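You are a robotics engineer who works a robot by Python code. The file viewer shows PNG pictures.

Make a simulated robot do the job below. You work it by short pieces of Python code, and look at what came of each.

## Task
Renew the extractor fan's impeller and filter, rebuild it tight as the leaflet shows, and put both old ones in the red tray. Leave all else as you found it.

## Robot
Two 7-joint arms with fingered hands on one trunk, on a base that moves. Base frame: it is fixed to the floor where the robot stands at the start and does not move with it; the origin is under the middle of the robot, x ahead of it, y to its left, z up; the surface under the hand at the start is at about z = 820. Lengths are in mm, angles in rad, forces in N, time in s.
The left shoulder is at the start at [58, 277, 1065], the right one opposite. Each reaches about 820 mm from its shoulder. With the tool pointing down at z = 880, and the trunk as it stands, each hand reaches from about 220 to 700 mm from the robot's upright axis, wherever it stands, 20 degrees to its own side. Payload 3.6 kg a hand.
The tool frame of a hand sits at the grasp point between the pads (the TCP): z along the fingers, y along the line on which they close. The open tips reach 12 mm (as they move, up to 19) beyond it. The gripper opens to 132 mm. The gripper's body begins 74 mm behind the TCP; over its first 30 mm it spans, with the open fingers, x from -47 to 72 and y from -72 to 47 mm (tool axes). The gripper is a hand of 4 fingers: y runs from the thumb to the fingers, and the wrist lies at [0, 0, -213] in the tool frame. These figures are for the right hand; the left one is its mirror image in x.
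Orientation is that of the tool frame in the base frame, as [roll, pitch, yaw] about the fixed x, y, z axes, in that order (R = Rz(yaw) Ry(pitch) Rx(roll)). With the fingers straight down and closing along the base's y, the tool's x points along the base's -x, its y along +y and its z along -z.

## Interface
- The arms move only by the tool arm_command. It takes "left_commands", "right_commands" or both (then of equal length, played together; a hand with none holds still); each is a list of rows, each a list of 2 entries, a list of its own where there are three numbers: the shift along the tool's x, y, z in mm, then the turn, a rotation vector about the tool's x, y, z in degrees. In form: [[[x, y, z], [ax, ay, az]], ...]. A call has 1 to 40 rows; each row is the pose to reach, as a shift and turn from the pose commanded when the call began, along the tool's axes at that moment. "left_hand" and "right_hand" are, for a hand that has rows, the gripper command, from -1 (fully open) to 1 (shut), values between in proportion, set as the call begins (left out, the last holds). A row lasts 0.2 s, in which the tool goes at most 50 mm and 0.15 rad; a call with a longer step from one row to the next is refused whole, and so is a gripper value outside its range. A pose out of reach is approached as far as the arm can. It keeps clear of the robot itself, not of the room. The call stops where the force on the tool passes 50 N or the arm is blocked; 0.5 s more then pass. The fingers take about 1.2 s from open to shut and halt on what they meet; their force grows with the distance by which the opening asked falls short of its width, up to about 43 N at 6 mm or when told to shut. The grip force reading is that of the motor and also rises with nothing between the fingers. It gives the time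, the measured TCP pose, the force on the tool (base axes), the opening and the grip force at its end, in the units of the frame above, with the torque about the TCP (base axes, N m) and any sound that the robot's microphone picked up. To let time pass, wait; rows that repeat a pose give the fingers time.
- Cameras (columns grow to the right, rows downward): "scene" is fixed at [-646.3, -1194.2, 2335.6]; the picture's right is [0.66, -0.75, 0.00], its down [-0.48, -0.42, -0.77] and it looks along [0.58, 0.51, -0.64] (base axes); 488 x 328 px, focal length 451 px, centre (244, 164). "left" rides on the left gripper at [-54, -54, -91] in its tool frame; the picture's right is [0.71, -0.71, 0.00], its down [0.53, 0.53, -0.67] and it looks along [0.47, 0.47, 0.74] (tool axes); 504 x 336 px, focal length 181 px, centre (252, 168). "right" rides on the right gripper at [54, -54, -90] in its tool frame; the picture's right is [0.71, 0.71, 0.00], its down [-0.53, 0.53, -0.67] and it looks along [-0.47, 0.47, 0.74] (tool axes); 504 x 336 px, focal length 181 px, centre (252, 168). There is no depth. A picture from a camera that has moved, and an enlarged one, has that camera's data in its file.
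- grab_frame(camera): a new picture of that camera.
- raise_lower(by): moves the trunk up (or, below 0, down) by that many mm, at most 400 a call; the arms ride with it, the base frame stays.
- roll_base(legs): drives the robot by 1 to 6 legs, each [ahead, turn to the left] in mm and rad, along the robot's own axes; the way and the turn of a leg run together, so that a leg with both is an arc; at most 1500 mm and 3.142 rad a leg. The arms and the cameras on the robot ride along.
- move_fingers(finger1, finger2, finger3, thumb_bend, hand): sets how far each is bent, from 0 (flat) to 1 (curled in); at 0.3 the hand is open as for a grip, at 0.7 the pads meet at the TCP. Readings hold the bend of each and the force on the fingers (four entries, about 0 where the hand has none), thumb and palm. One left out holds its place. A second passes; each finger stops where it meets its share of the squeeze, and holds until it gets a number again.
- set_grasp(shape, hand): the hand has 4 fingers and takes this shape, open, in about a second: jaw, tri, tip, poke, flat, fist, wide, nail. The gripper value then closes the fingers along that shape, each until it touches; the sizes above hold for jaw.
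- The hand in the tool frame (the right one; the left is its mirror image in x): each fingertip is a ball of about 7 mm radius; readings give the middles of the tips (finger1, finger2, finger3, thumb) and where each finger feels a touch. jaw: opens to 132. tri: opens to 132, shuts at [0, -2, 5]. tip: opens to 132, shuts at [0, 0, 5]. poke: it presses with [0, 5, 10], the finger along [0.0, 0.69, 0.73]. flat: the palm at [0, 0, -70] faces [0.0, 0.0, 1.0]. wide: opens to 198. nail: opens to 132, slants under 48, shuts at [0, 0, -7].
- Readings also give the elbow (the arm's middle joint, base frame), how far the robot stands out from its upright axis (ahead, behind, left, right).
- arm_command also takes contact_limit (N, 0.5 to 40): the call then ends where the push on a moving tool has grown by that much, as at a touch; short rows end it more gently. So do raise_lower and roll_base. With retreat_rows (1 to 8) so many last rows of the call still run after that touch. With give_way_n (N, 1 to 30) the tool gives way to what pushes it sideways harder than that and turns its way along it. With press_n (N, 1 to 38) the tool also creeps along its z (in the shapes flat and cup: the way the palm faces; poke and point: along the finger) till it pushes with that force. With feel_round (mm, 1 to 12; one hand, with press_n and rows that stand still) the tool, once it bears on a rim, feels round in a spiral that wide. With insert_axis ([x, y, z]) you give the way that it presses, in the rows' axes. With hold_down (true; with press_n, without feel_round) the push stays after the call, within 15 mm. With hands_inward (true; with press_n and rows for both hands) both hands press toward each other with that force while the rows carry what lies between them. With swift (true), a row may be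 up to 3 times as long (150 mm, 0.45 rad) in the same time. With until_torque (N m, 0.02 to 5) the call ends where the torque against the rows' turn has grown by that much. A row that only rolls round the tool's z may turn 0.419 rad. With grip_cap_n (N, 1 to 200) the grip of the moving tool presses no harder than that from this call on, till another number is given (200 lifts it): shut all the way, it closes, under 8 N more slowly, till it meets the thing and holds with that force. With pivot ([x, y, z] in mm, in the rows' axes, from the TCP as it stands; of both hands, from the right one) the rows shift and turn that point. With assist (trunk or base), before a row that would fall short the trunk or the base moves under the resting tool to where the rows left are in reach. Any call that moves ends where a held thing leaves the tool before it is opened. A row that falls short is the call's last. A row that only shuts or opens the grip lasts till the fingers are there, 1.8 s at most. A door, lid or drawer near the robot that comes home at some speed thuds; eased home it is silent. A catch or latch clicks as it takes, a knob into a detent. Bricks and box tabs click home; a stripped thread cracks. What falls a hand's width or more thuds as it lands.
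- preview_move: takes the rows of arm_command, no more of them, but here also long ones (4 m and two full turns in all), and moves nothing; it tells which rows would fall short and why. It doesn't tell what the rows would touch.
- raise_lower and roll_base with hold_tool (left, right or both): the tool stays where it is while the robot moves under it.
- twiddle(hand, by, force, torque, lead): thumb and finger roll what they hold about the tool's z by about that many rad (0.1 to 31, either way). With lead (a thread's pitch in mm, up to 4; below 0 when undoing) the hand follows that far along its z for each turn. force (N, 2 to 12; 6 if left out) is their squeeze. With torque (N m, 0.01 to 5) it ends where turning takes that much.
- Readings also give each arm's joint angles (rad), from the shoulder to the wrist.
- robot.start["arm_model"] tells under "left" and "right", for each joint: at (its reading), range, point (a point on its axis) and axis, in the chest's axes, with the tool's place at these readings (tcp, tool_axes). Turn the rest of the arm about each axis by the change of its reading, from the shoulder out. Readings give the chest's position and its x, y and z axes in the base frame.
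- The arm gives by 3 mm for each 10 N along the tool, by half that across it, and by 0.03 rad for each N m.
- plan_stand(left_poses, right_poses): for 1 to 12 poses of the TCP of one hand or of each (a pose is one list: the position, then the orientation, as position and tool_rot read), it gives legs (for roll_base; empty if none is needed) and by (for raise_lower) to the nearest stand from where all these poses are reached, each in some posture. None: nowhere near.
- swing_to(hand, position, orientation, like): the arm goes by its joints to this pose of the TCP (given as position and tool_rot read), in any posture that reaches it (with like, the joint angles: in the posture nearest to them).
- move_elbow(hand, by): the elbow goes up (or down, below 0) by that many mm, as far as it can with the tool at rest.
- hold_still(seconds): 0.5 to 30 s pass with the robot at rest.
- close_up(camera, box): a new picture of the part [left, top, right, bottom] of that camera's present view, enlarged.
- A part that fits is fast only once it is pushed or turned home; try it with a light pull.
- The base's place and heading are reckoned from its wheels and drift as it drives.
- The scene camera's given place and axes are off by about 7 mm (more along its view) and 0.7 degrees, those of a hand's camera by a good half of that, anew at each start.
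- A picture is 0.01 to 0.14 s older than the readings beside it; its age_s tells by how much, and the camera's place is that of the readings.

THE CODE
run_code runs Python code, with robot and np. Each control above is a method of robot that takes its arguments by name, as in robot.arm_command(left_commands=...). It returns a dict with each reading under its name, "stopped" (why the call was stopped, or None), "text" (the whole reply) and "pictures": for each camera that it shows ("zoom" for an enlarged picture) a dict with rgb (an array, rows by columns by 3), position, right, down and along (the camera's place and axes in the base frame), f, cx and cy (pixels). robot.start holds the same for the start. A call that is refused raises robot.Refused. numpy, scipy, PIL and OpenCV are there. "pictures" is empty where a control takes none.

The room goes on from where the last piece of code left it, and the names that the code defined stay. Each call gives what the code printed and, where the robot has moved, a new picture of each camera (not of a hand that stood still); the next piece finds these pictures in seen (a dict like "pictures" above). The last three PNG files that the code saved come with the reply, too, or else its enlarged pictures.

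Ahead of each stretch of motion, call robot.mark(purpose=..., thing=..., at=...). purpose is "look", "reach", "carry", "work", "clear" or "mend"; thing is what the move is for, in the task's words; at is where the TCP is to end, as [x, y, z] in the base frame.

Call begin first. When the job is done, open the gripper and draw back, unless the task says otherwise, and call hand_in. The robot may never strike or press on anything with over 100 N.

Request:
begin()

```text
The code runs in /workdir/runs/start0.
t: 0.0
left_position: [481.0, 236.3, 1023.8]
left_tool_rot: [-3.141, -0.001, -3.141]
left_contact_force: [0.2, 0.2, 0.0]
left_torque: [-0.02, 0.01, 0.02]
left_grip_width: 131.8
left_grip_force: 0.0
left_shape: jaw
left_bend: [0.3, 0.3, 0.3, 0.3]
left_finger forces: [0.1, 0.0, 0.0, 0.1, 0.0, 0.0]
left_fingertips: [[-73.5, -0.6, 4.4], [0.6, 72.9, 5.2], [73.2, 0.9, 4.7], [0.2, -73.4, 5.3]]
left_joint angles: [1.553, 0.976, -0.827, 1.613, -1.429, 2.011, -0.552]
left_elbow: [315.4, 445.1, 1111.5]
right_position: [400.3, -122.9, 1077.7]
right_tool_rot: [-3.142, -0.003, 3.14]
right_contact_force: [-0.4, -0.3, 0.0]
right_torque: [0.02, 0.01, 0.01]
right_grip_width: 131.7
right_grip_force: 0.0
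right_shape: jaw
right_bend: [0.3, 0.3, 0.3, 0.3]
right_finger forces: [0.0, 0.0, 0.0, 0.0, 0.1, 0.1]
right_fingertips: [[72.0, -0.1, 5.0], [0.6, 72.0, 5.1], [-72.5, 0.1, 5.4], [0.4, -73.2, 5.3]]
right_joint angles: [1.78, 0.789, -0.855, 1.723, 1.925, -2.011, -0.122]
right_elbow: [341.1, -372.1, 1156.8]
trunk travel left (down, up): [-325.0, 351.0]
robot x, y, heading: [-0.9, 1.6, -0.0]
stands out: [561.0, 257.0, 518.0, 443.0]
chest position: [17.1, 0.8, 1049.5]
chest axes: [[0.9969, 0.0, -0.0789], [0.0, 1.0, 0.0], [0.0789, 0.0, 0.9969]]
at 0 s; pictures: scene, right, left
```

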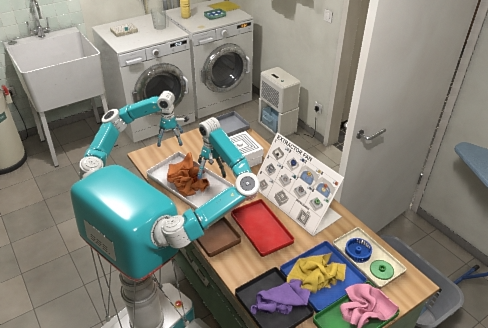

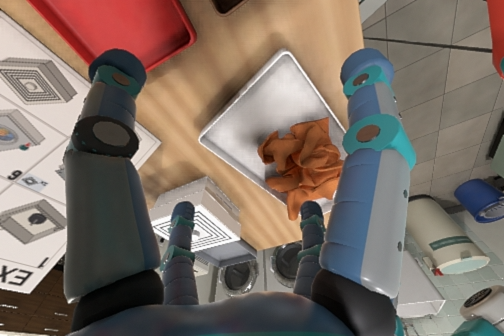

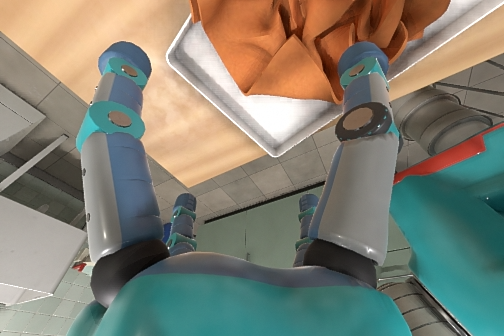

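```python
from PIL import Image
import numpy as np
def save(p,name,scale=1):
    im=Image.fromarray(np.asarray(p['rgb']).astype(np.uint8))
    if scale!=1: im=im.resize((int(im.width*scale),int(im.height*scale)),Image.LANCZOS)
    im.save(name)
def zoom(cam,box,name,scale=1):
    r=robot.close_up(camera=cam,box=box)
    p=r['pictures']['zoom']
    save(p,name,scale)
    return p
z1=zoom('scene',[255,130,350,235],'z1.png',2)
z2=zoom('scene',[200,100,290,170],'z2.png',2)
z3=zoom('scene',[325,220,415,295],'z3.png',2)
print(z1['rgb'].shape,{k:v for k,v in z1.items() if k!='rgb'})
print(robot.start.keys())
print(robot.start['arm_model'])
```

```text
(328, 488, 3) {'position': array([ -646.3, -1194.2,  2335.6]), 'right': array([ 0.6588, -0.7523,  0.    ]), 'down': array([-0.4813, -0.4215, -0.7686]), 'along': array([ 0.5782,  0.5064, -0.6397]), 'f': 1407.5, 'cx': 61.3, 'cy': 106.2, 'age_s': 0.048}
dict_keys(['stopped', 'text', 't', 'left_position', 'left_tool_rot', 'left_contact_force', 'left_torque', 'left_grip_width', 'left_grip_force', 'left_shape', 'left_bend', 'left_finger forces', 'left_fingertips', 'left_joint angles', 'left_elbow', 'right_position', 'right_tool_rot', 'right_contact_force', 'right_torque', 'right_grip_width', 'right_grip_force', 'right_shape', 'right_bend', 'right_finger forces', 'right_fingertips', 'right_joint angles', 'right_elbow', 'trunk travel left (down, up)', 'robot x, y, heading', 'stands out', 'chest position', 'chest axes', 'pictures', 'arm_model'])
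{'left': {'at': [1.55282, 0.97564, -0.82764, 1.61251, -1.42908, 2.01044, -0.55205], 'range': [[-1.15192, 2.96706], [-0.40143, 2.56563], [-2.56563, 2.56563], [0.03491, 2.51327], [-2.86234, 2.86234], [-2.00713, 2.00713], [-3.00197, 3.00197]], 'point': [[18.8, 214.6, 1.4], [38.9, 276.8, 20.3], [111.9, 333.1, 36.4], [296.0, 442.7, 87.7], [359.8, 388.3, 135.9], [445.8, 237.4, 226.3], [450.1, 237.4, 171.4]], 'axis': [[0.0003, -0.9553, -0.2955], [0.017, -0.2955, 0.9552], [-0.78, -0.6017, -0.1722], [0.4108, -0.2846, -0.8662], [-0.4392, 0.7708, -0.4615], [0.8489, 0.5242, 0.0674], [-0.0789, -0.0003, 0.9969]], 'slides': [False, False, False, False, False, False, False], 'tcp': [462.6, 237.4, 14.0], 'tool_axes': [[-0.9969, 0.0004, -0.0789], [0.0004, 1.0, 0.0004], [0.0789, 0.0003, -0.9969]]}, 'right': {'at': [1.78024, 0.78889, -0.85521, 1.72299, 1.92545, -2.01079, -0.12235], 'range': [[-1.15192, 2.96706], [-0.40143, 2.56563], [-2.56563, 2.56563], [0.03491, 2.51327], [-2.86234, 2.86234], [-2.00713, 2.00713], [-3.00197, 3.00197]], 'point': [[18.8, -214.6, 1.4], [38.4, -275.5, 24.7], [119.2, -312.4, 54.1], [313.9, -373.8, 137.2], [346.7, -298.6, 188.3], [361.7, -122.8, 273.2], [366.1, -122.8, 218.4]], 'axis': [[-0.0003, -0.9553, 0.2955], [0.2089, -0.289, -0.9342], [0.8632, -0.3944, 0.3151], [-0.4592, -0.3541, 0.8147], [0.0765, 0.898, 0.4334], [0.9894, -0.1221, 0.0784], [0.079, 0.0, -0.9969]], 'slides': [False, False, False, False, False, False, False], 'tcp': [378.5, -122.8, 61.0], 'tool_axes': [[-0.9969, 0.0001, -0.079], [0.0001, 1.0, 0.0], [0.079, 0.0, -0.9969]]}}
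at 0 s; pictures: z1.png, z2.png, z3.png
```

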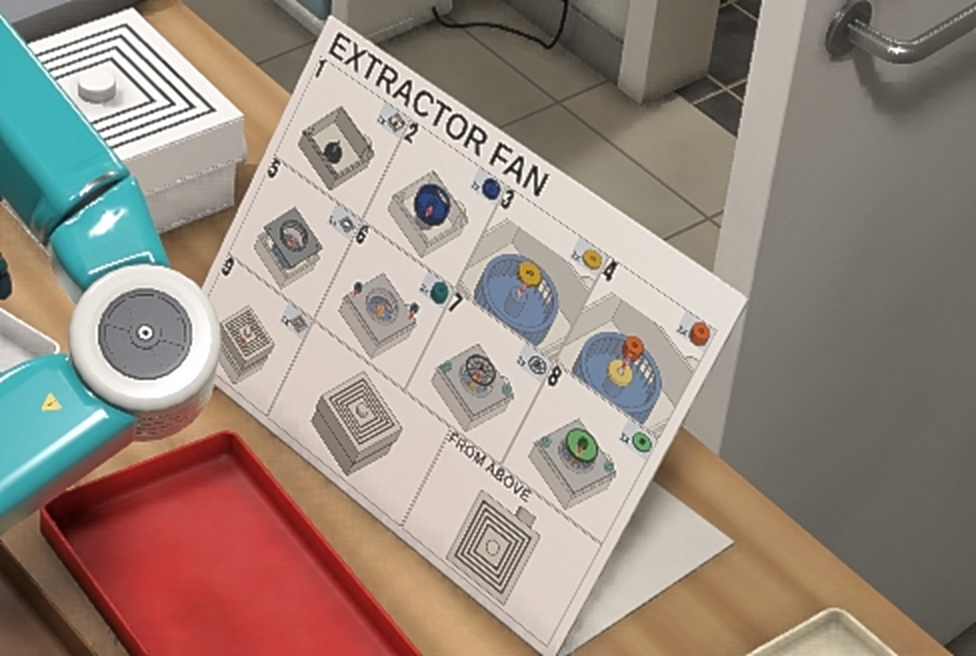

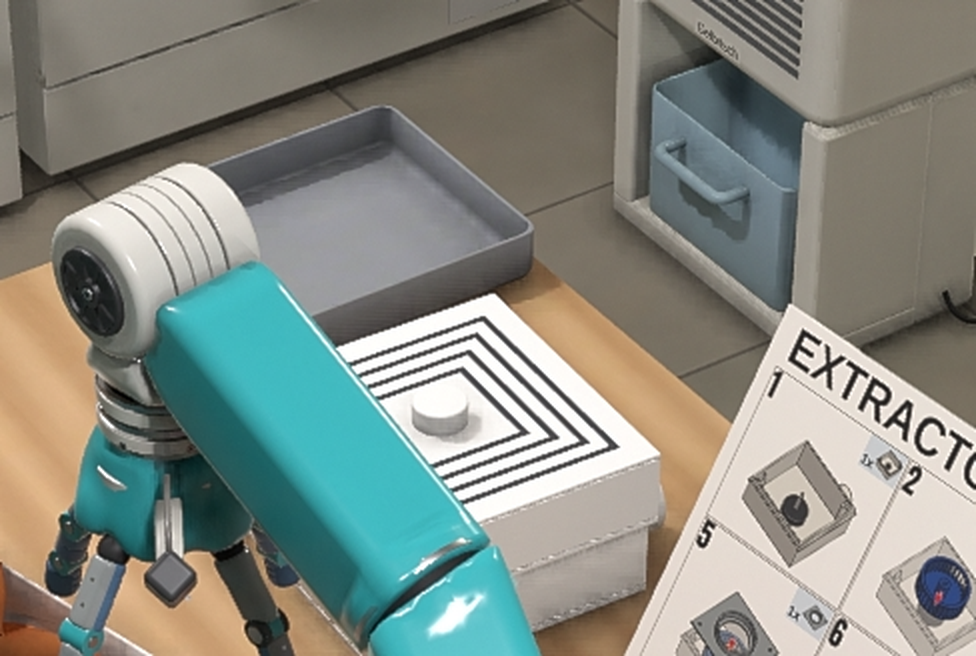

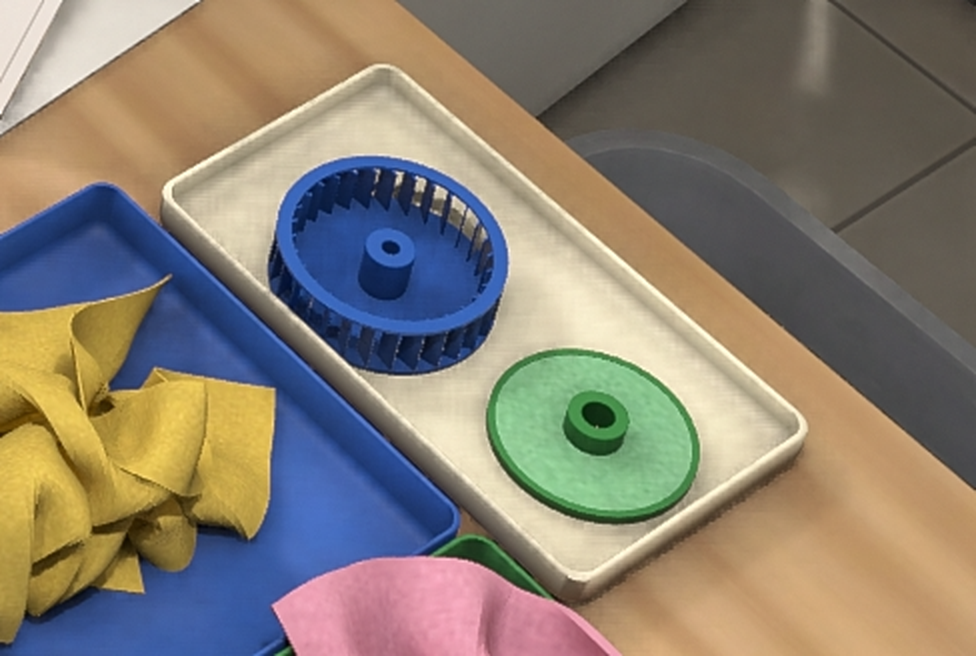

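```python
a=zoom('scene',[262,136,316,172],'z1.png',2.5)
b=zoom('scene',[294,152,348,196],'z2.png',2.5)
c=zoom('scene',[256,160,310,206],'z3.png',2.5)
print(a['f'],b['f'],c['f'])
```

```text
4072.0 3358.9 3212.9
at 0 s; pictures: z1.png, z2.png, z3.png
```

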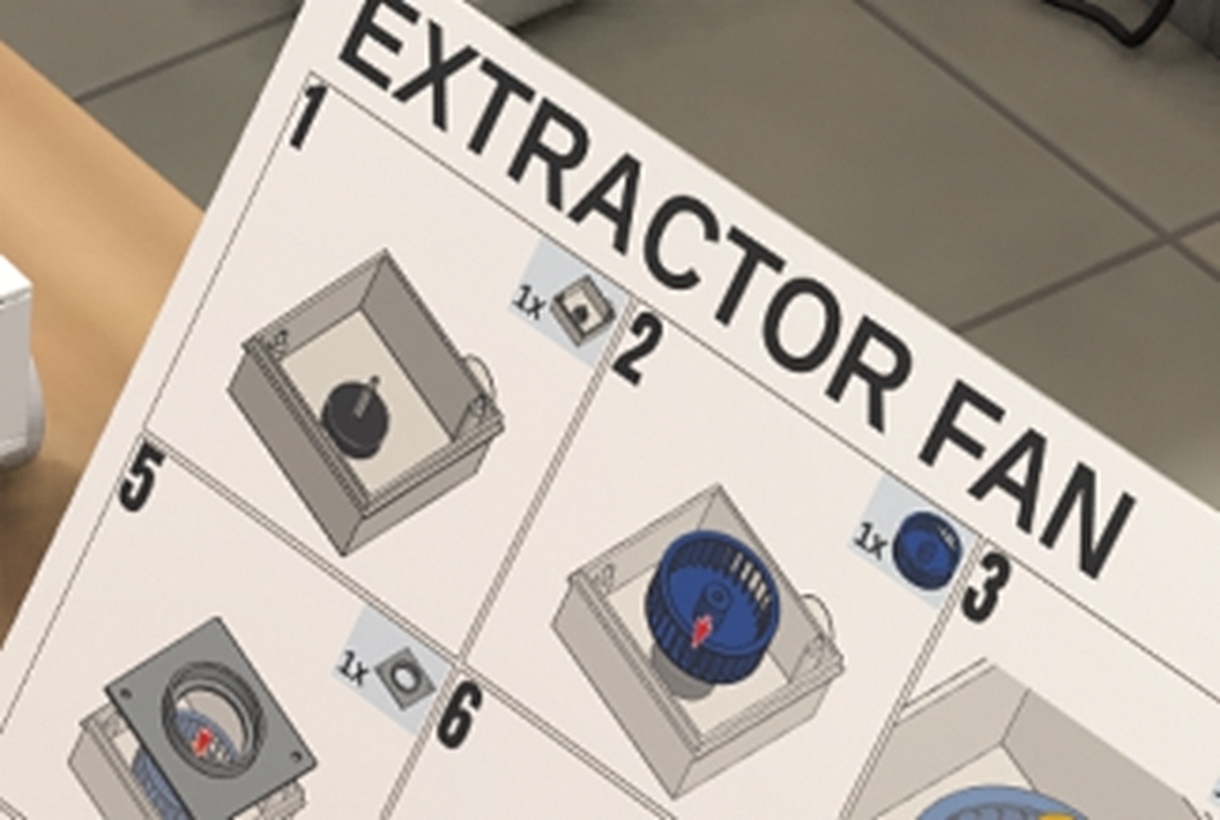

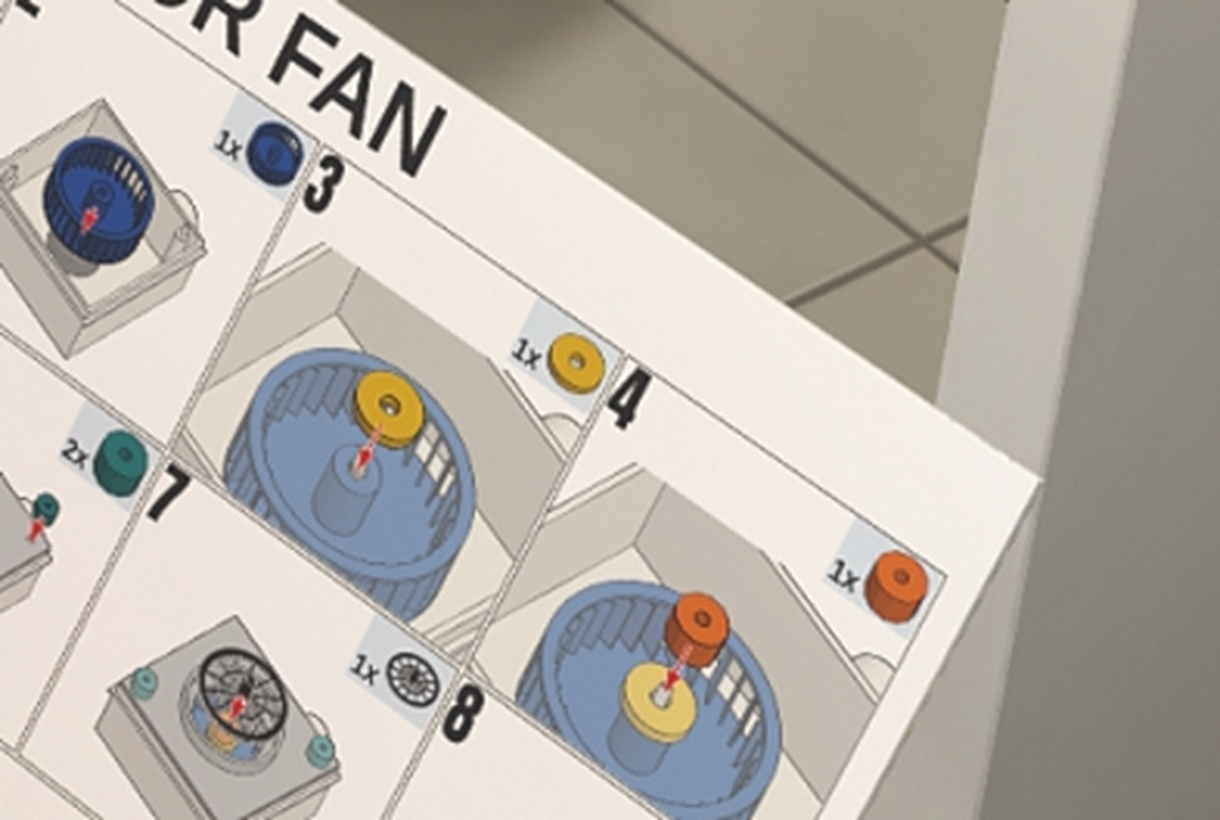

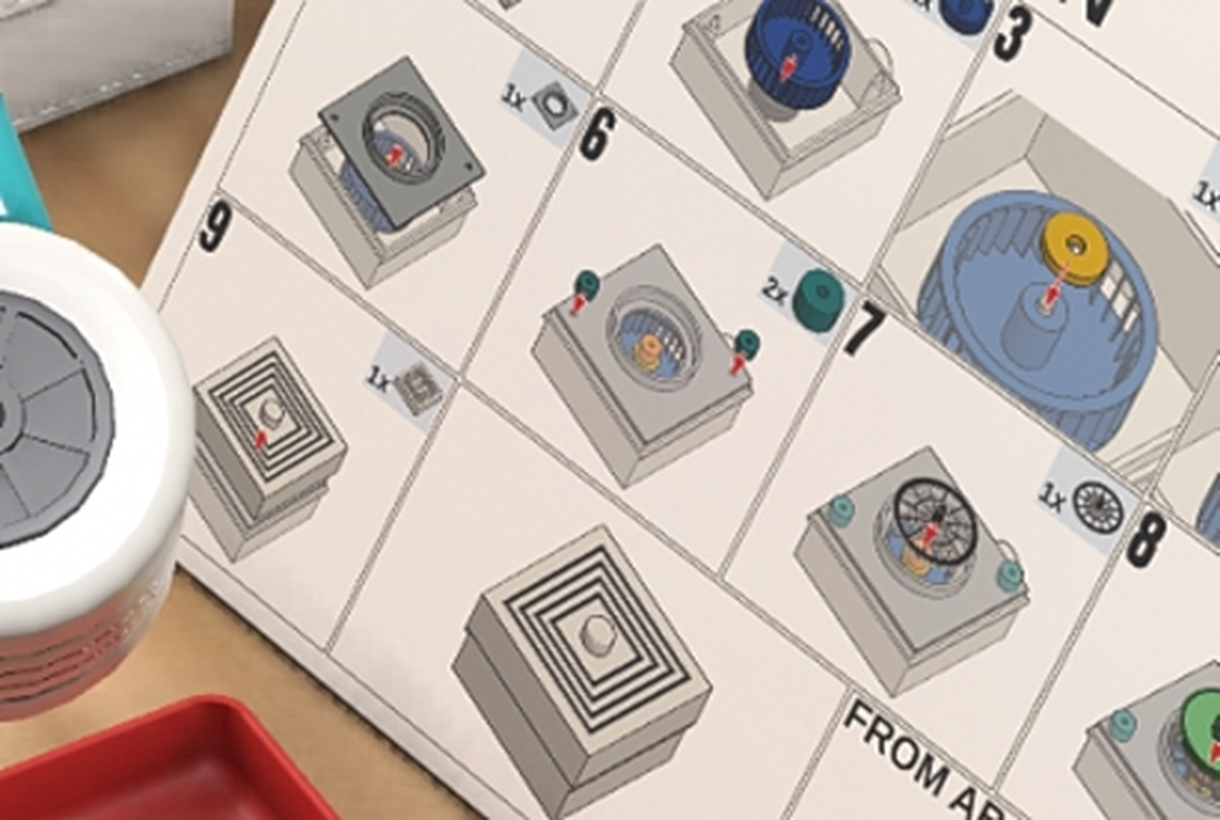

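```python
a=zoom('scene',[288,176,342,232],'z1.png',2.5)
b=zoom('scene',[120,105,300,265],'z2.png',2.5)
c=zoom('scene',[190,190,440,328],'z3.png',2.5)
print(a['f'],b['f'],c['f'])
```

```text
2639.1 923.7 879.5
at 0 s; pictures: z1.png, z2.png, z3.png
```

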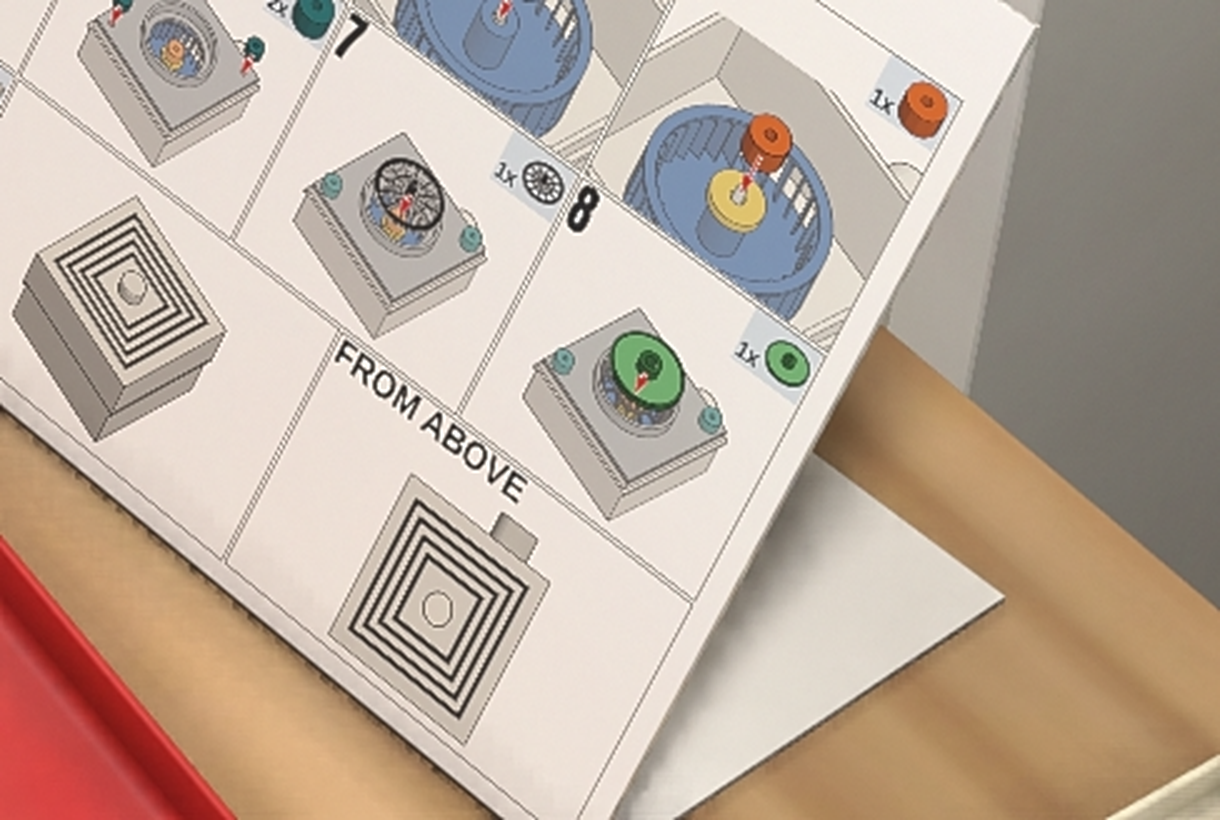

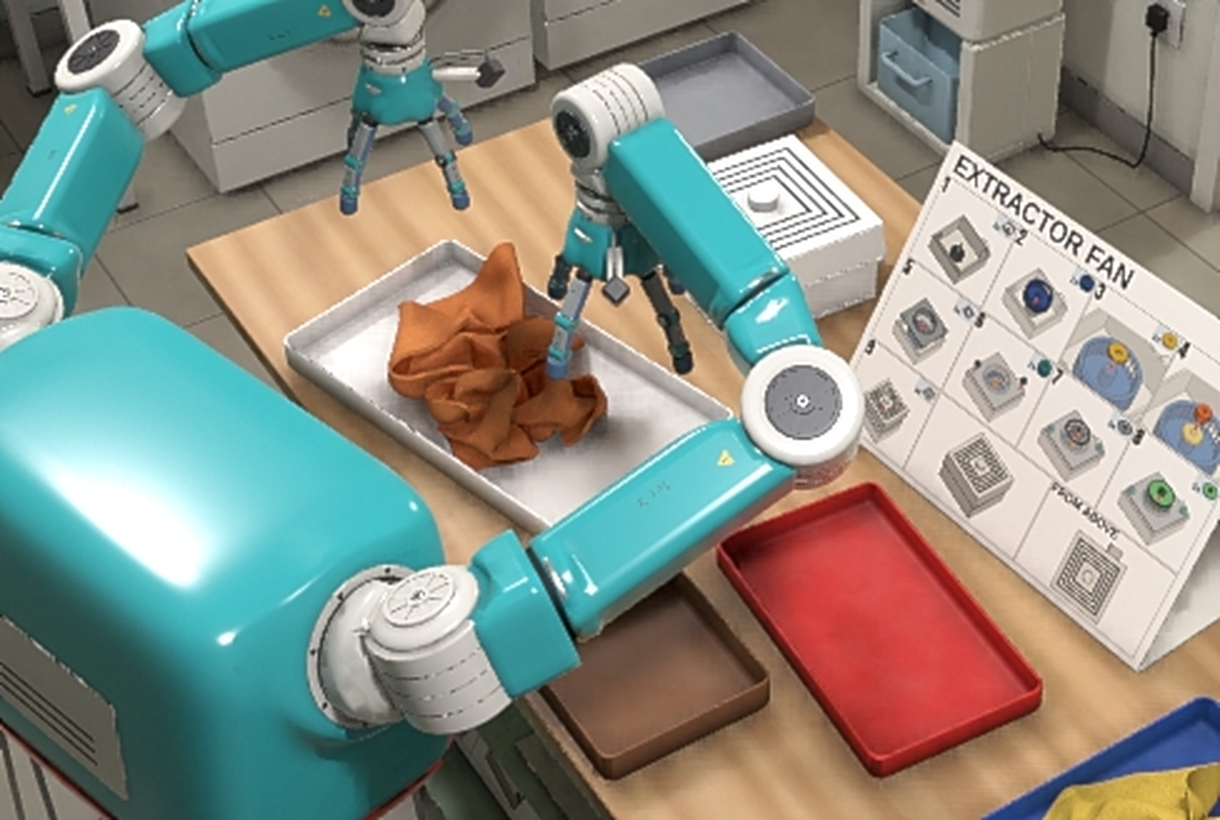

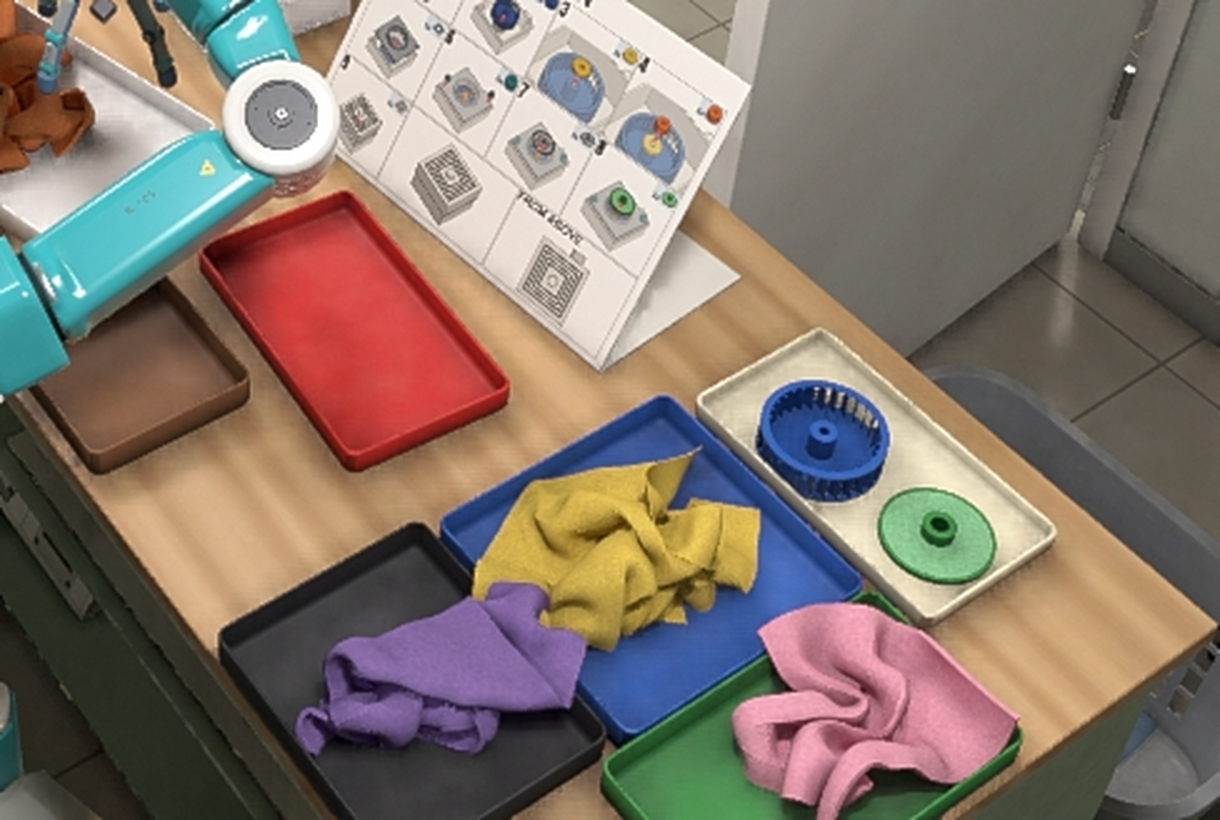

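```python
from scipy.spatial.transform import Rotation as Rot
import cv2
np.set_printoptions(precision=1,suppress=True,linewidth=160)
def ray(p,u,v):
    d=np.array(p['along'])+np.array(p['right'])*(u-p['cx'])/p['f']+np.array(p['down'])*(v-p['cy'])/p['f']
    return np.array(p['position'],float),d/np.linalg.norm(d)
def onz(p,u,v,z):
    o,d=ray(p,u,v); return o+d*(z-o[2])/d[2]
def proj(p,X):
    X=np.asarray(X,float)-np.array(p['position'])
    zz=X@np.array(p['along'])
    return np.stack([p['cx']+p['f']*(X@np.array(p['right']))/zz,p['cy']+p['f']*(X@np.array(p['down']))/zz],-1)
def tri(obs):
    A=np.zeros((3,3));b=np.zeros(3)
    for p,u,v in obs:
        o,d=ray(p,u,v);M=np.eye(3)-np.outer(d,d);A+=M;b+=M@o
    X=np.linalg.solve(A,b)
    return X,[float(np.linalg.norm(np.cross(X-ray(*o)[0],ray(*o)[1]))) for o in obs]
S=robot.start['pictures']
print({k:{kk:vv for kk,vv in v.items() if kk!='rgb'} for k,v in S.items()})
for n,(u,v) in dict(tableLnear=(188,252),tableLfar=(815,120),white1=(287,350),white2=(445,245),white3=(730,415),red1=(718,548),red2=(872,484),red3=(1043,692),red4=(880,765),brown1=(610,765),brown2=(770,680),brown3=(680,575),gray1=(725,35),gray2=(815,100),leafR=(1140,668),leafL=(852,425)).items():
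    print(n,onz(b,u/2.5,v/2.5,820),onz(b,u/2.5,v/2.5,840))
for n,(u,v) in dict(imp=(822,440),fil=(937,535),cream1=(698,400),cream2=(820,328),cream3=(1055,533),cream4=(925,615),tableRfar=(1217,625),near=(10,400),near2=(320,815),black1=(220,635),black2=(420,522),blue1=(442,520),blue2=(665,395)).items():
    print(n,onz(c,u/2.5,v/2.5,820),onz(c,u/2.5,v/2.5,840))
for n,(u,v) in dict(knob=(440,402),c1=(495,294),c2=(660,455),b2=(645,590)).items():
    print(n,[onz(z2,u/2,v/2,z) for z in (820,880,900,920)])
zr=zoom('right',[130,140,280,280],'z1.png',2)
save(S['right'],'z2.png',2);save(S['scene'],'z3.png',2)
```

```text
{'scene': {'position': array([ -646.3, -1194.2,  2335.6]), 'right': array([ 0.7, -0.8,  0. ]), 'down': array([-0.5, -0.4, -0.8]), 'along': array([ 0.6,  0.5, -0.6]), 'f': 450.6, 'cx': 244.0, 'cy': 164.0, 'age_s': 0.048}, 'right': {'position': array([ 346.2, -176.2, 1168.4]), 'right': array([-0.7,  0.7,  0. ]), 'down': array([0.5, 0.5, 0.7]), 'along': array([ 0.5,  0.5, -0.7]), 'f': 180.7, 'cx': 252.0, 'cy': 168.0, 'age_s': 0.041}, 'left': {'position': array([ 535.5,  184.4, 1112.8]), 'right': array([-0.7, -0.7,  0. ]), 'down': array([-0.5,  0.5,  0.7]), 'along': array([-0.5,  0.5, -0.7]), 'f': 180.7, 'cx': 252.0, 'cy': 168.0, 'age_s': 0.054}}
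tableLnear [372.3 533.  820. ] [358.8 510.2 840. ]
tableLfar [989.9 192.4 820. ] [968.3 174.1 840. ]
white1 [339.7 331.1 820. ] [326.7 311.  840. ]
white2 [558.7 338.1 820. ] [542.8 317.9 840. ]
white3 [560.7 -67.2 820. ] [544.8 -82.  840. ]
red1 [ 421.2 -179.1  820. ] [ 407.1 -192.5  840. ]
red2 [ 577.7 -231.5  820. ] [ 561.5 -244.2  840. ]
red3 [ 478.3 -502.7  820. ] [ 463.4 -511.8  840. ]
red4 [ 326.  -447.9  820. ] [ 313.1 -457.8  840. ]
brown1 [ 178.9 -279.9  820. ] [ 168. -292.  840.]
brown2 [ 334.8 -318.6  820. ] [ 321.9 -330.2  840. ]
brown3 [ 373.9 -176.1  820. ] [ 360.5 -189.6  840. ]
gray1 [1052.   387.1  820. ] [1029.6  366.2  840. ]
gray2 [1019.9  218.2  820. ] [997.9 199.6 840. ]
leafR [ 555.1 -549.6  820. ] [ 539.2 -558.1  840. ]
leafL [ 627.7 -165.3  820. ] [ 610.9 -178.8  840. ]
imp [ 612.9 -741.9  820. ] [ 596.3 -747.9  840. ]
fil [ 587.2 -866.6  820. ] [ 570.9 -870.9  840. ]
cream1 [ 580.  -635.4  820. ] [ 563.8 -642.8  840. ]
cream2 [ 727.4 -673.3  820. ] [ 709.3 -680.2  840. ]
cream3 [ 654.5 -940.3  820. ] [ 637.3 -943.7  840. ]
cream4 [ 508.8 -897.5  820. ] [ 493.5 -901.4  840. ]
tableRfar [  655.9 -1080.    820. ] [  638.7 -1081.5   840. ]
near [ 175.6 -173.7  820. ] [ 164.8 -187.1  840. ]
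near2 [  49.1 -641.6  820. ] [  39.9 -648.9  840. ]
black1 [ 117. -479.  820.] [ 106.9 -488.5  840. ]
black2 [ 311.4 -531.3  820. ] [ 298.7 -540.1  840. ]
blue1 [ 325.3 -544.   820. ] [ 312.5 -552.6  840. ]
blue2 [ 565.5 -610.1  820. ] [ 549.5 -617.8  840. ]
knob [array([846.8, 144. , 820. ]), array([787.7,  91. , 880. ]), array([768. ,  73.3, 900. ]), array([748.3,  55.7, 920. ])]
c1 [array([951.2, 191.6, 820. ]), array([888. , 136.7, 880. ]), array([866.9, 118.4, 900. ]), array([845.8, 100.1, 920. ])]
c2 [array([893.2,  13. , 820. ]), array([832.2, -34.8, 880. ]), array([811.9, -50.7, 900. ]), array([791.6, -66.7, 920. ])]
b2 [array([791.8, -59.2, 820. ]), array([ 734.8, -104.1,  880. ]), array([ 715.9, -119.1,  900. ]), array([ 696.9, -134.1,  920. ])]
at 0 s; pictures: z1.png, z2.png, z3.png
```

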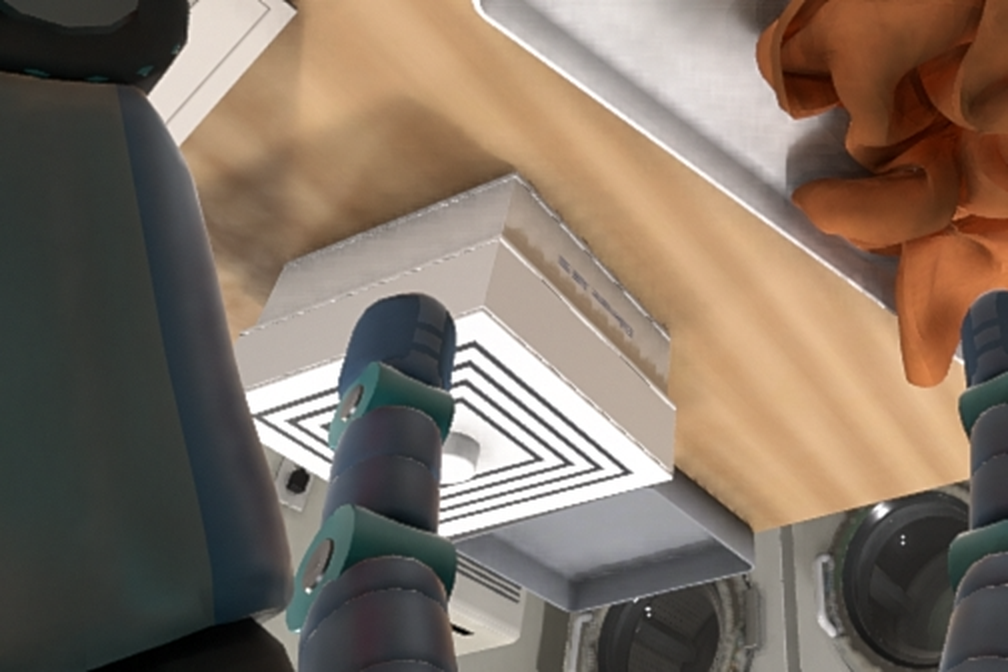

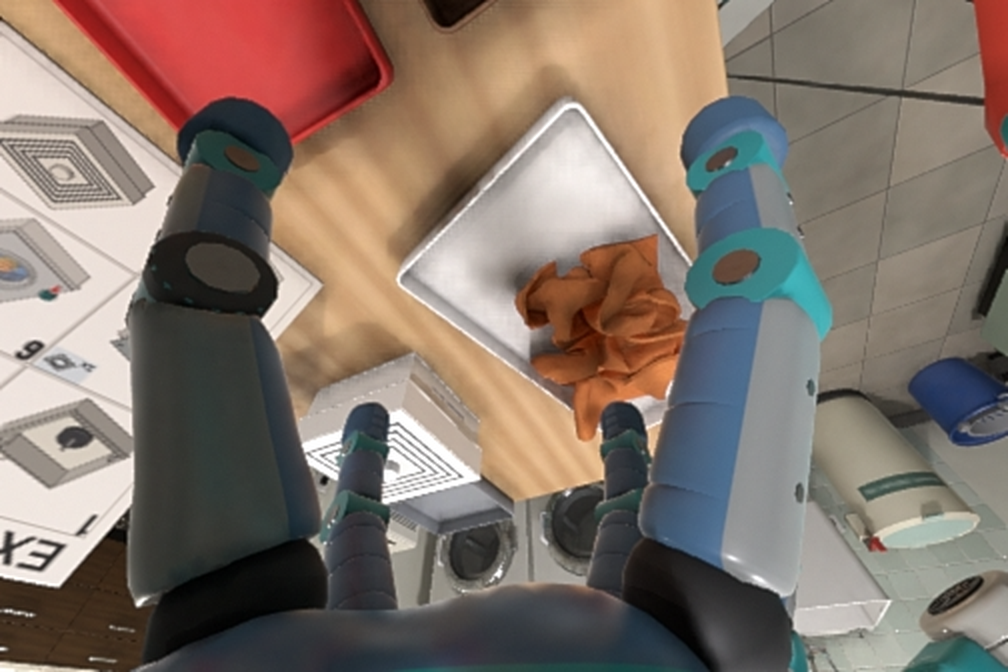

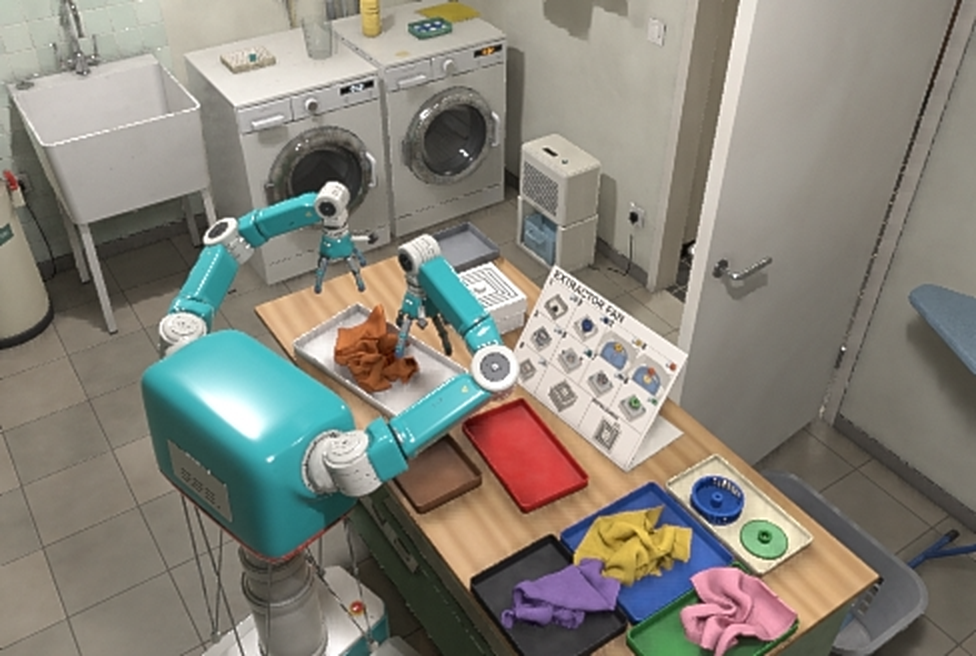

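```python
print('c2',tri([(z2,660/2,455/2),(zr,245/2,388/2)]))
print('knob',tri([(z2,440/2,402/2),(zr,452/2,466/2)]))
print('b2',tri([(z2,645/2,590/2),(zr,287/2,264/2)]))
print('white3',tri([(b,730/2.5,415/2.5),(S['right'],398/2,278/2)]))
print('red2',tri([(b,872/2.5,484/2.5),(S['right'],298/2,135/2)]))
print('red1',tri([(b,718/2.5,548/2.5),(S['right'],392/2,78/2)]))
print('leafL',tri([(b,852/2.5,425/2.5),(S['right'],322/2,285/2)]))
for z in (895,905,915):
    print(z,[onz(zr,u/2,v/2,z) for u,v in [(485,307),(672,478),(245,388)]],[onz(z2,u/2,v/2,z) for u,v in [(495,294),(660,455)]])
print([onz(zr,u/2,v/2,820) for u,v in [(515,175),(668,335),(287,264)]])
# top-down ortho of the scene at table level
def ortho(p,x0,x1,y0,y1,z,res=1.0):
    xs=np.arange(x1,x0,-res);ys=np.arange(y1,y0,-res)
    X,Y=np.meshgrid(xs,ys,indexing='ij')
    P=np.stack([X,Y,np.full_like(X,z)],-1)
    uv=proj(p,P.reshape(-1,3)).reshape(*X.shape,2).astype(np.float32)-0.5
    im=cv2.remap(np.asarray(p['rgb']).astype(np.uint8),uv[...,0],uv[...,1],cv2.INTER_CUBIC)
    return im
def grid(im,x0,x1,y0,y1,res,step=100):
    im=im.copy()
    for x in range(int(np.ceil(x0/step)*step),int(x1),step):
        r=int((x1-x)/res);cv2.line(im,(0,r),(im.shape[1],r),(255,255,0),1);cv2.putText(im,str(x),(2,r-2),0,0.45,(255,0,255),1)
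    for y in range(int(np.ceil(y0/step)*step),int(y1),step):
        cc=int((y1-y)/res);cv2.line(im,(cc,0),(cc,im.shape[0]),(255,255,0),1);cv2.putText(im,str(y),(cc+2,12),0,0.45,(255,0,255),1)
    return im
zz=zoom('scene',[120,100,445,328],'tmp.png')
im=grid(ortho(zz,-100,1150,-1150,600,820,1.3),-100,1150,-1150,600,1.3)
Image.fromarray(im).save('z1.png')
```

```text
c2 (array([774.8, -79.5, 937.4]), [0.8659086832666175, 0.8659086832667522])
knob (array([677.9,  -9.3, 989.9]), [2.443351072602518, 2.443351072602546])
b2 (array([744.5, -95.7, 879. ]), [7.437022815367151, 7.437022815367187])
white3 (array([ 521.9, -116.9,  891.9]), [14.669256621377517, 14.669256621377599])
red2 (array([ 535.2, -247.8,  844.8]), [18.422984299413773, 18.422984299413635])
red1 (array([ 416.9, -201.2,  846.5]), [14.01395636669159, 14.013956366691605])
leafL (array([ 642.3, -159.8,  821.3]), [12.076094894558926, 12.076094894558755])
895 [array([693.7,  -7. , 895. ]), array([761.5, 185.7, 895. ]), array([855.2, -60.8, 895. ])] [array([872.2, 123. , 895. ]), array([817. , -46.7, 895. ])]
905 [array([681. , -13.2, 905. ]), array([746.3, 172.5, 905. ]), array([836.6, -65. , 905. ])] [array([861.6, 113.8, 905. ]), array([806.8, -54.7, 905. ])]
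915 [array([668.3, -19.4, 915. ]), array([731.1, 159.3, 915. ]), array([818. , -69.2, 915. ])] [array([851.1, 104.7, 915. ]), array([796.7, -62.7, 915. ])]
[array([674.7, -18.5, 820. ]), array([727.1, 145.6, 820. ]), array([839.4, -73.1, 820. ])]
at 0 s; pictures: tmp.png, z1.png
```

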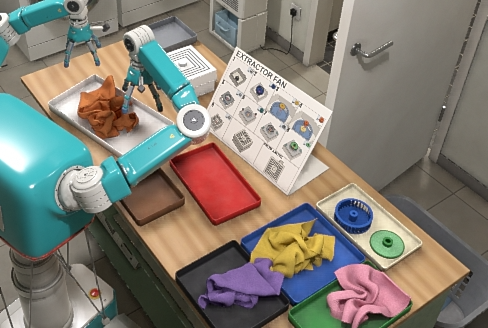

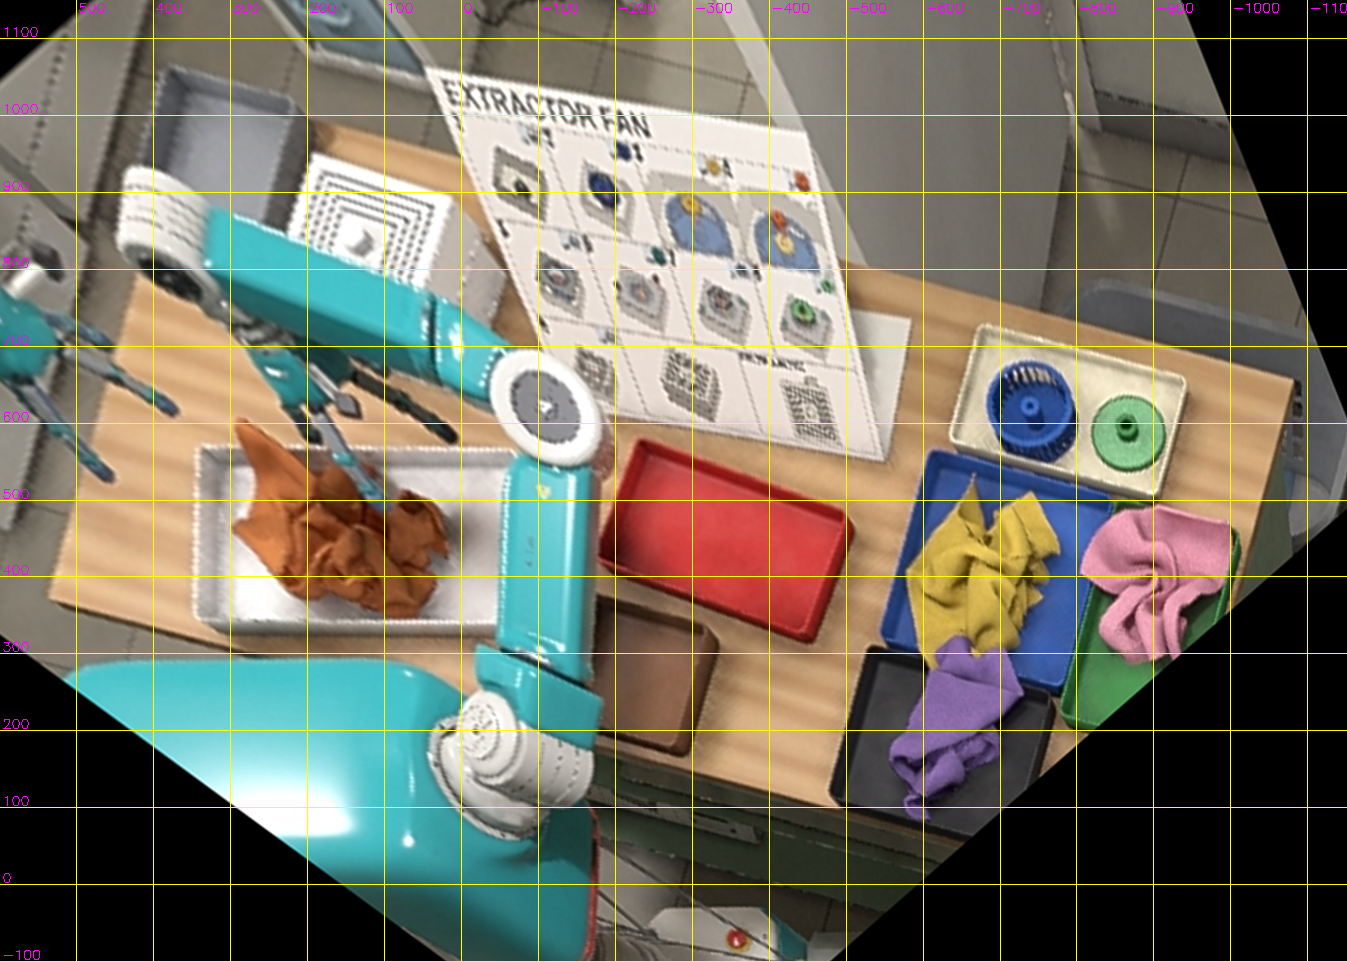

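```python
pi=np.pi
def T(f,**k):
    try:
        r=f(**k);print(r['text']);return r
    except robot.Refused as e: print('REFUSED',e)
for pos in ([783,36,930],[783,36,1020],[783,36,870],[600,-745,860],[572,-870,850],[450,-340,860],[700,330,850],[920,290,840]):
    print(pos)
    T(robot.plan_stand,right_poses=[pos+[pi,0,pi]])
    T(robot.plan_stand,left_poses=[pos+[pi,0,pi]])
zb=zoom('scene',[60,230,240,328],'z1.png',2)
zc=zoom('scene',[60,60,320,200],'z2.png',2)
```

```text
[783, 36, 930]
legs: [[0.0, 0.785], [106.1, 0.0], [0.0, 0.262]]
by: 0.0
legs: [[0.0, 0.785], [106.1, 0.0], [0.0, -2.356]]
by: 0.0
[783, 36, 1020]
legs: [[0.0, 0.785], [106.1, 0.0], [0.0, 0.262]]
by: 0.0
legs: [[0.0, 0.785], [106.1, 0.0], [0.0, -2.356]]
by: 0.0
[783, 36, 870]
legs: [[0.0, 0.785], [106.1, 0.0], [0.0, 0.262]]
by: 0.0
legs: [[0.0, 0.785], [106.1, 0.0], [0.0, -2.356]]
by: 0.0
[600, -745, 860]
legs: [[0.0, 1.405], [-456.2, 0.0], [0.0, -0.358]]
by: 100.0
legs: [[0.0, 1.405], [-456.2, 0.0], [0.0, -2.976]]
by: 100.0
[572, -870, 850]
legs: [[0.0, 1.353], [-691.5, 0.0], [0.0, -0.305]]
by: 100.0
legs: [[0.0, -1.571], [1200.0, 0.0], [0.0, 1.309]]
by: 0.0
[450, -340, 860]
legs: []
by: 0.0
legs: [[0.0, -1.571], [225.0, 0.0], [0.0, 1.309]]
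by: 0.0
[700, 330, 850]
legs: [[0.0, 1.107], [167.7, 0.0], [0.0, -0.059]]
by: 0.0
legs: [[0.0, 0.785], [106.1, 0.0], [0.0, -1.047]]
by: -100.0
[920, 290, 840]
legs: [[0.0, 1.03], [874.6, 0.0], [0.0, -1.03]]
by: 0.0
legs: [[0.0, 1.25], [474.3, 0.0], [0.0, -2.82]]
by: 0.0
at 0 s; pictures: scene, z1.png, z2.png
```

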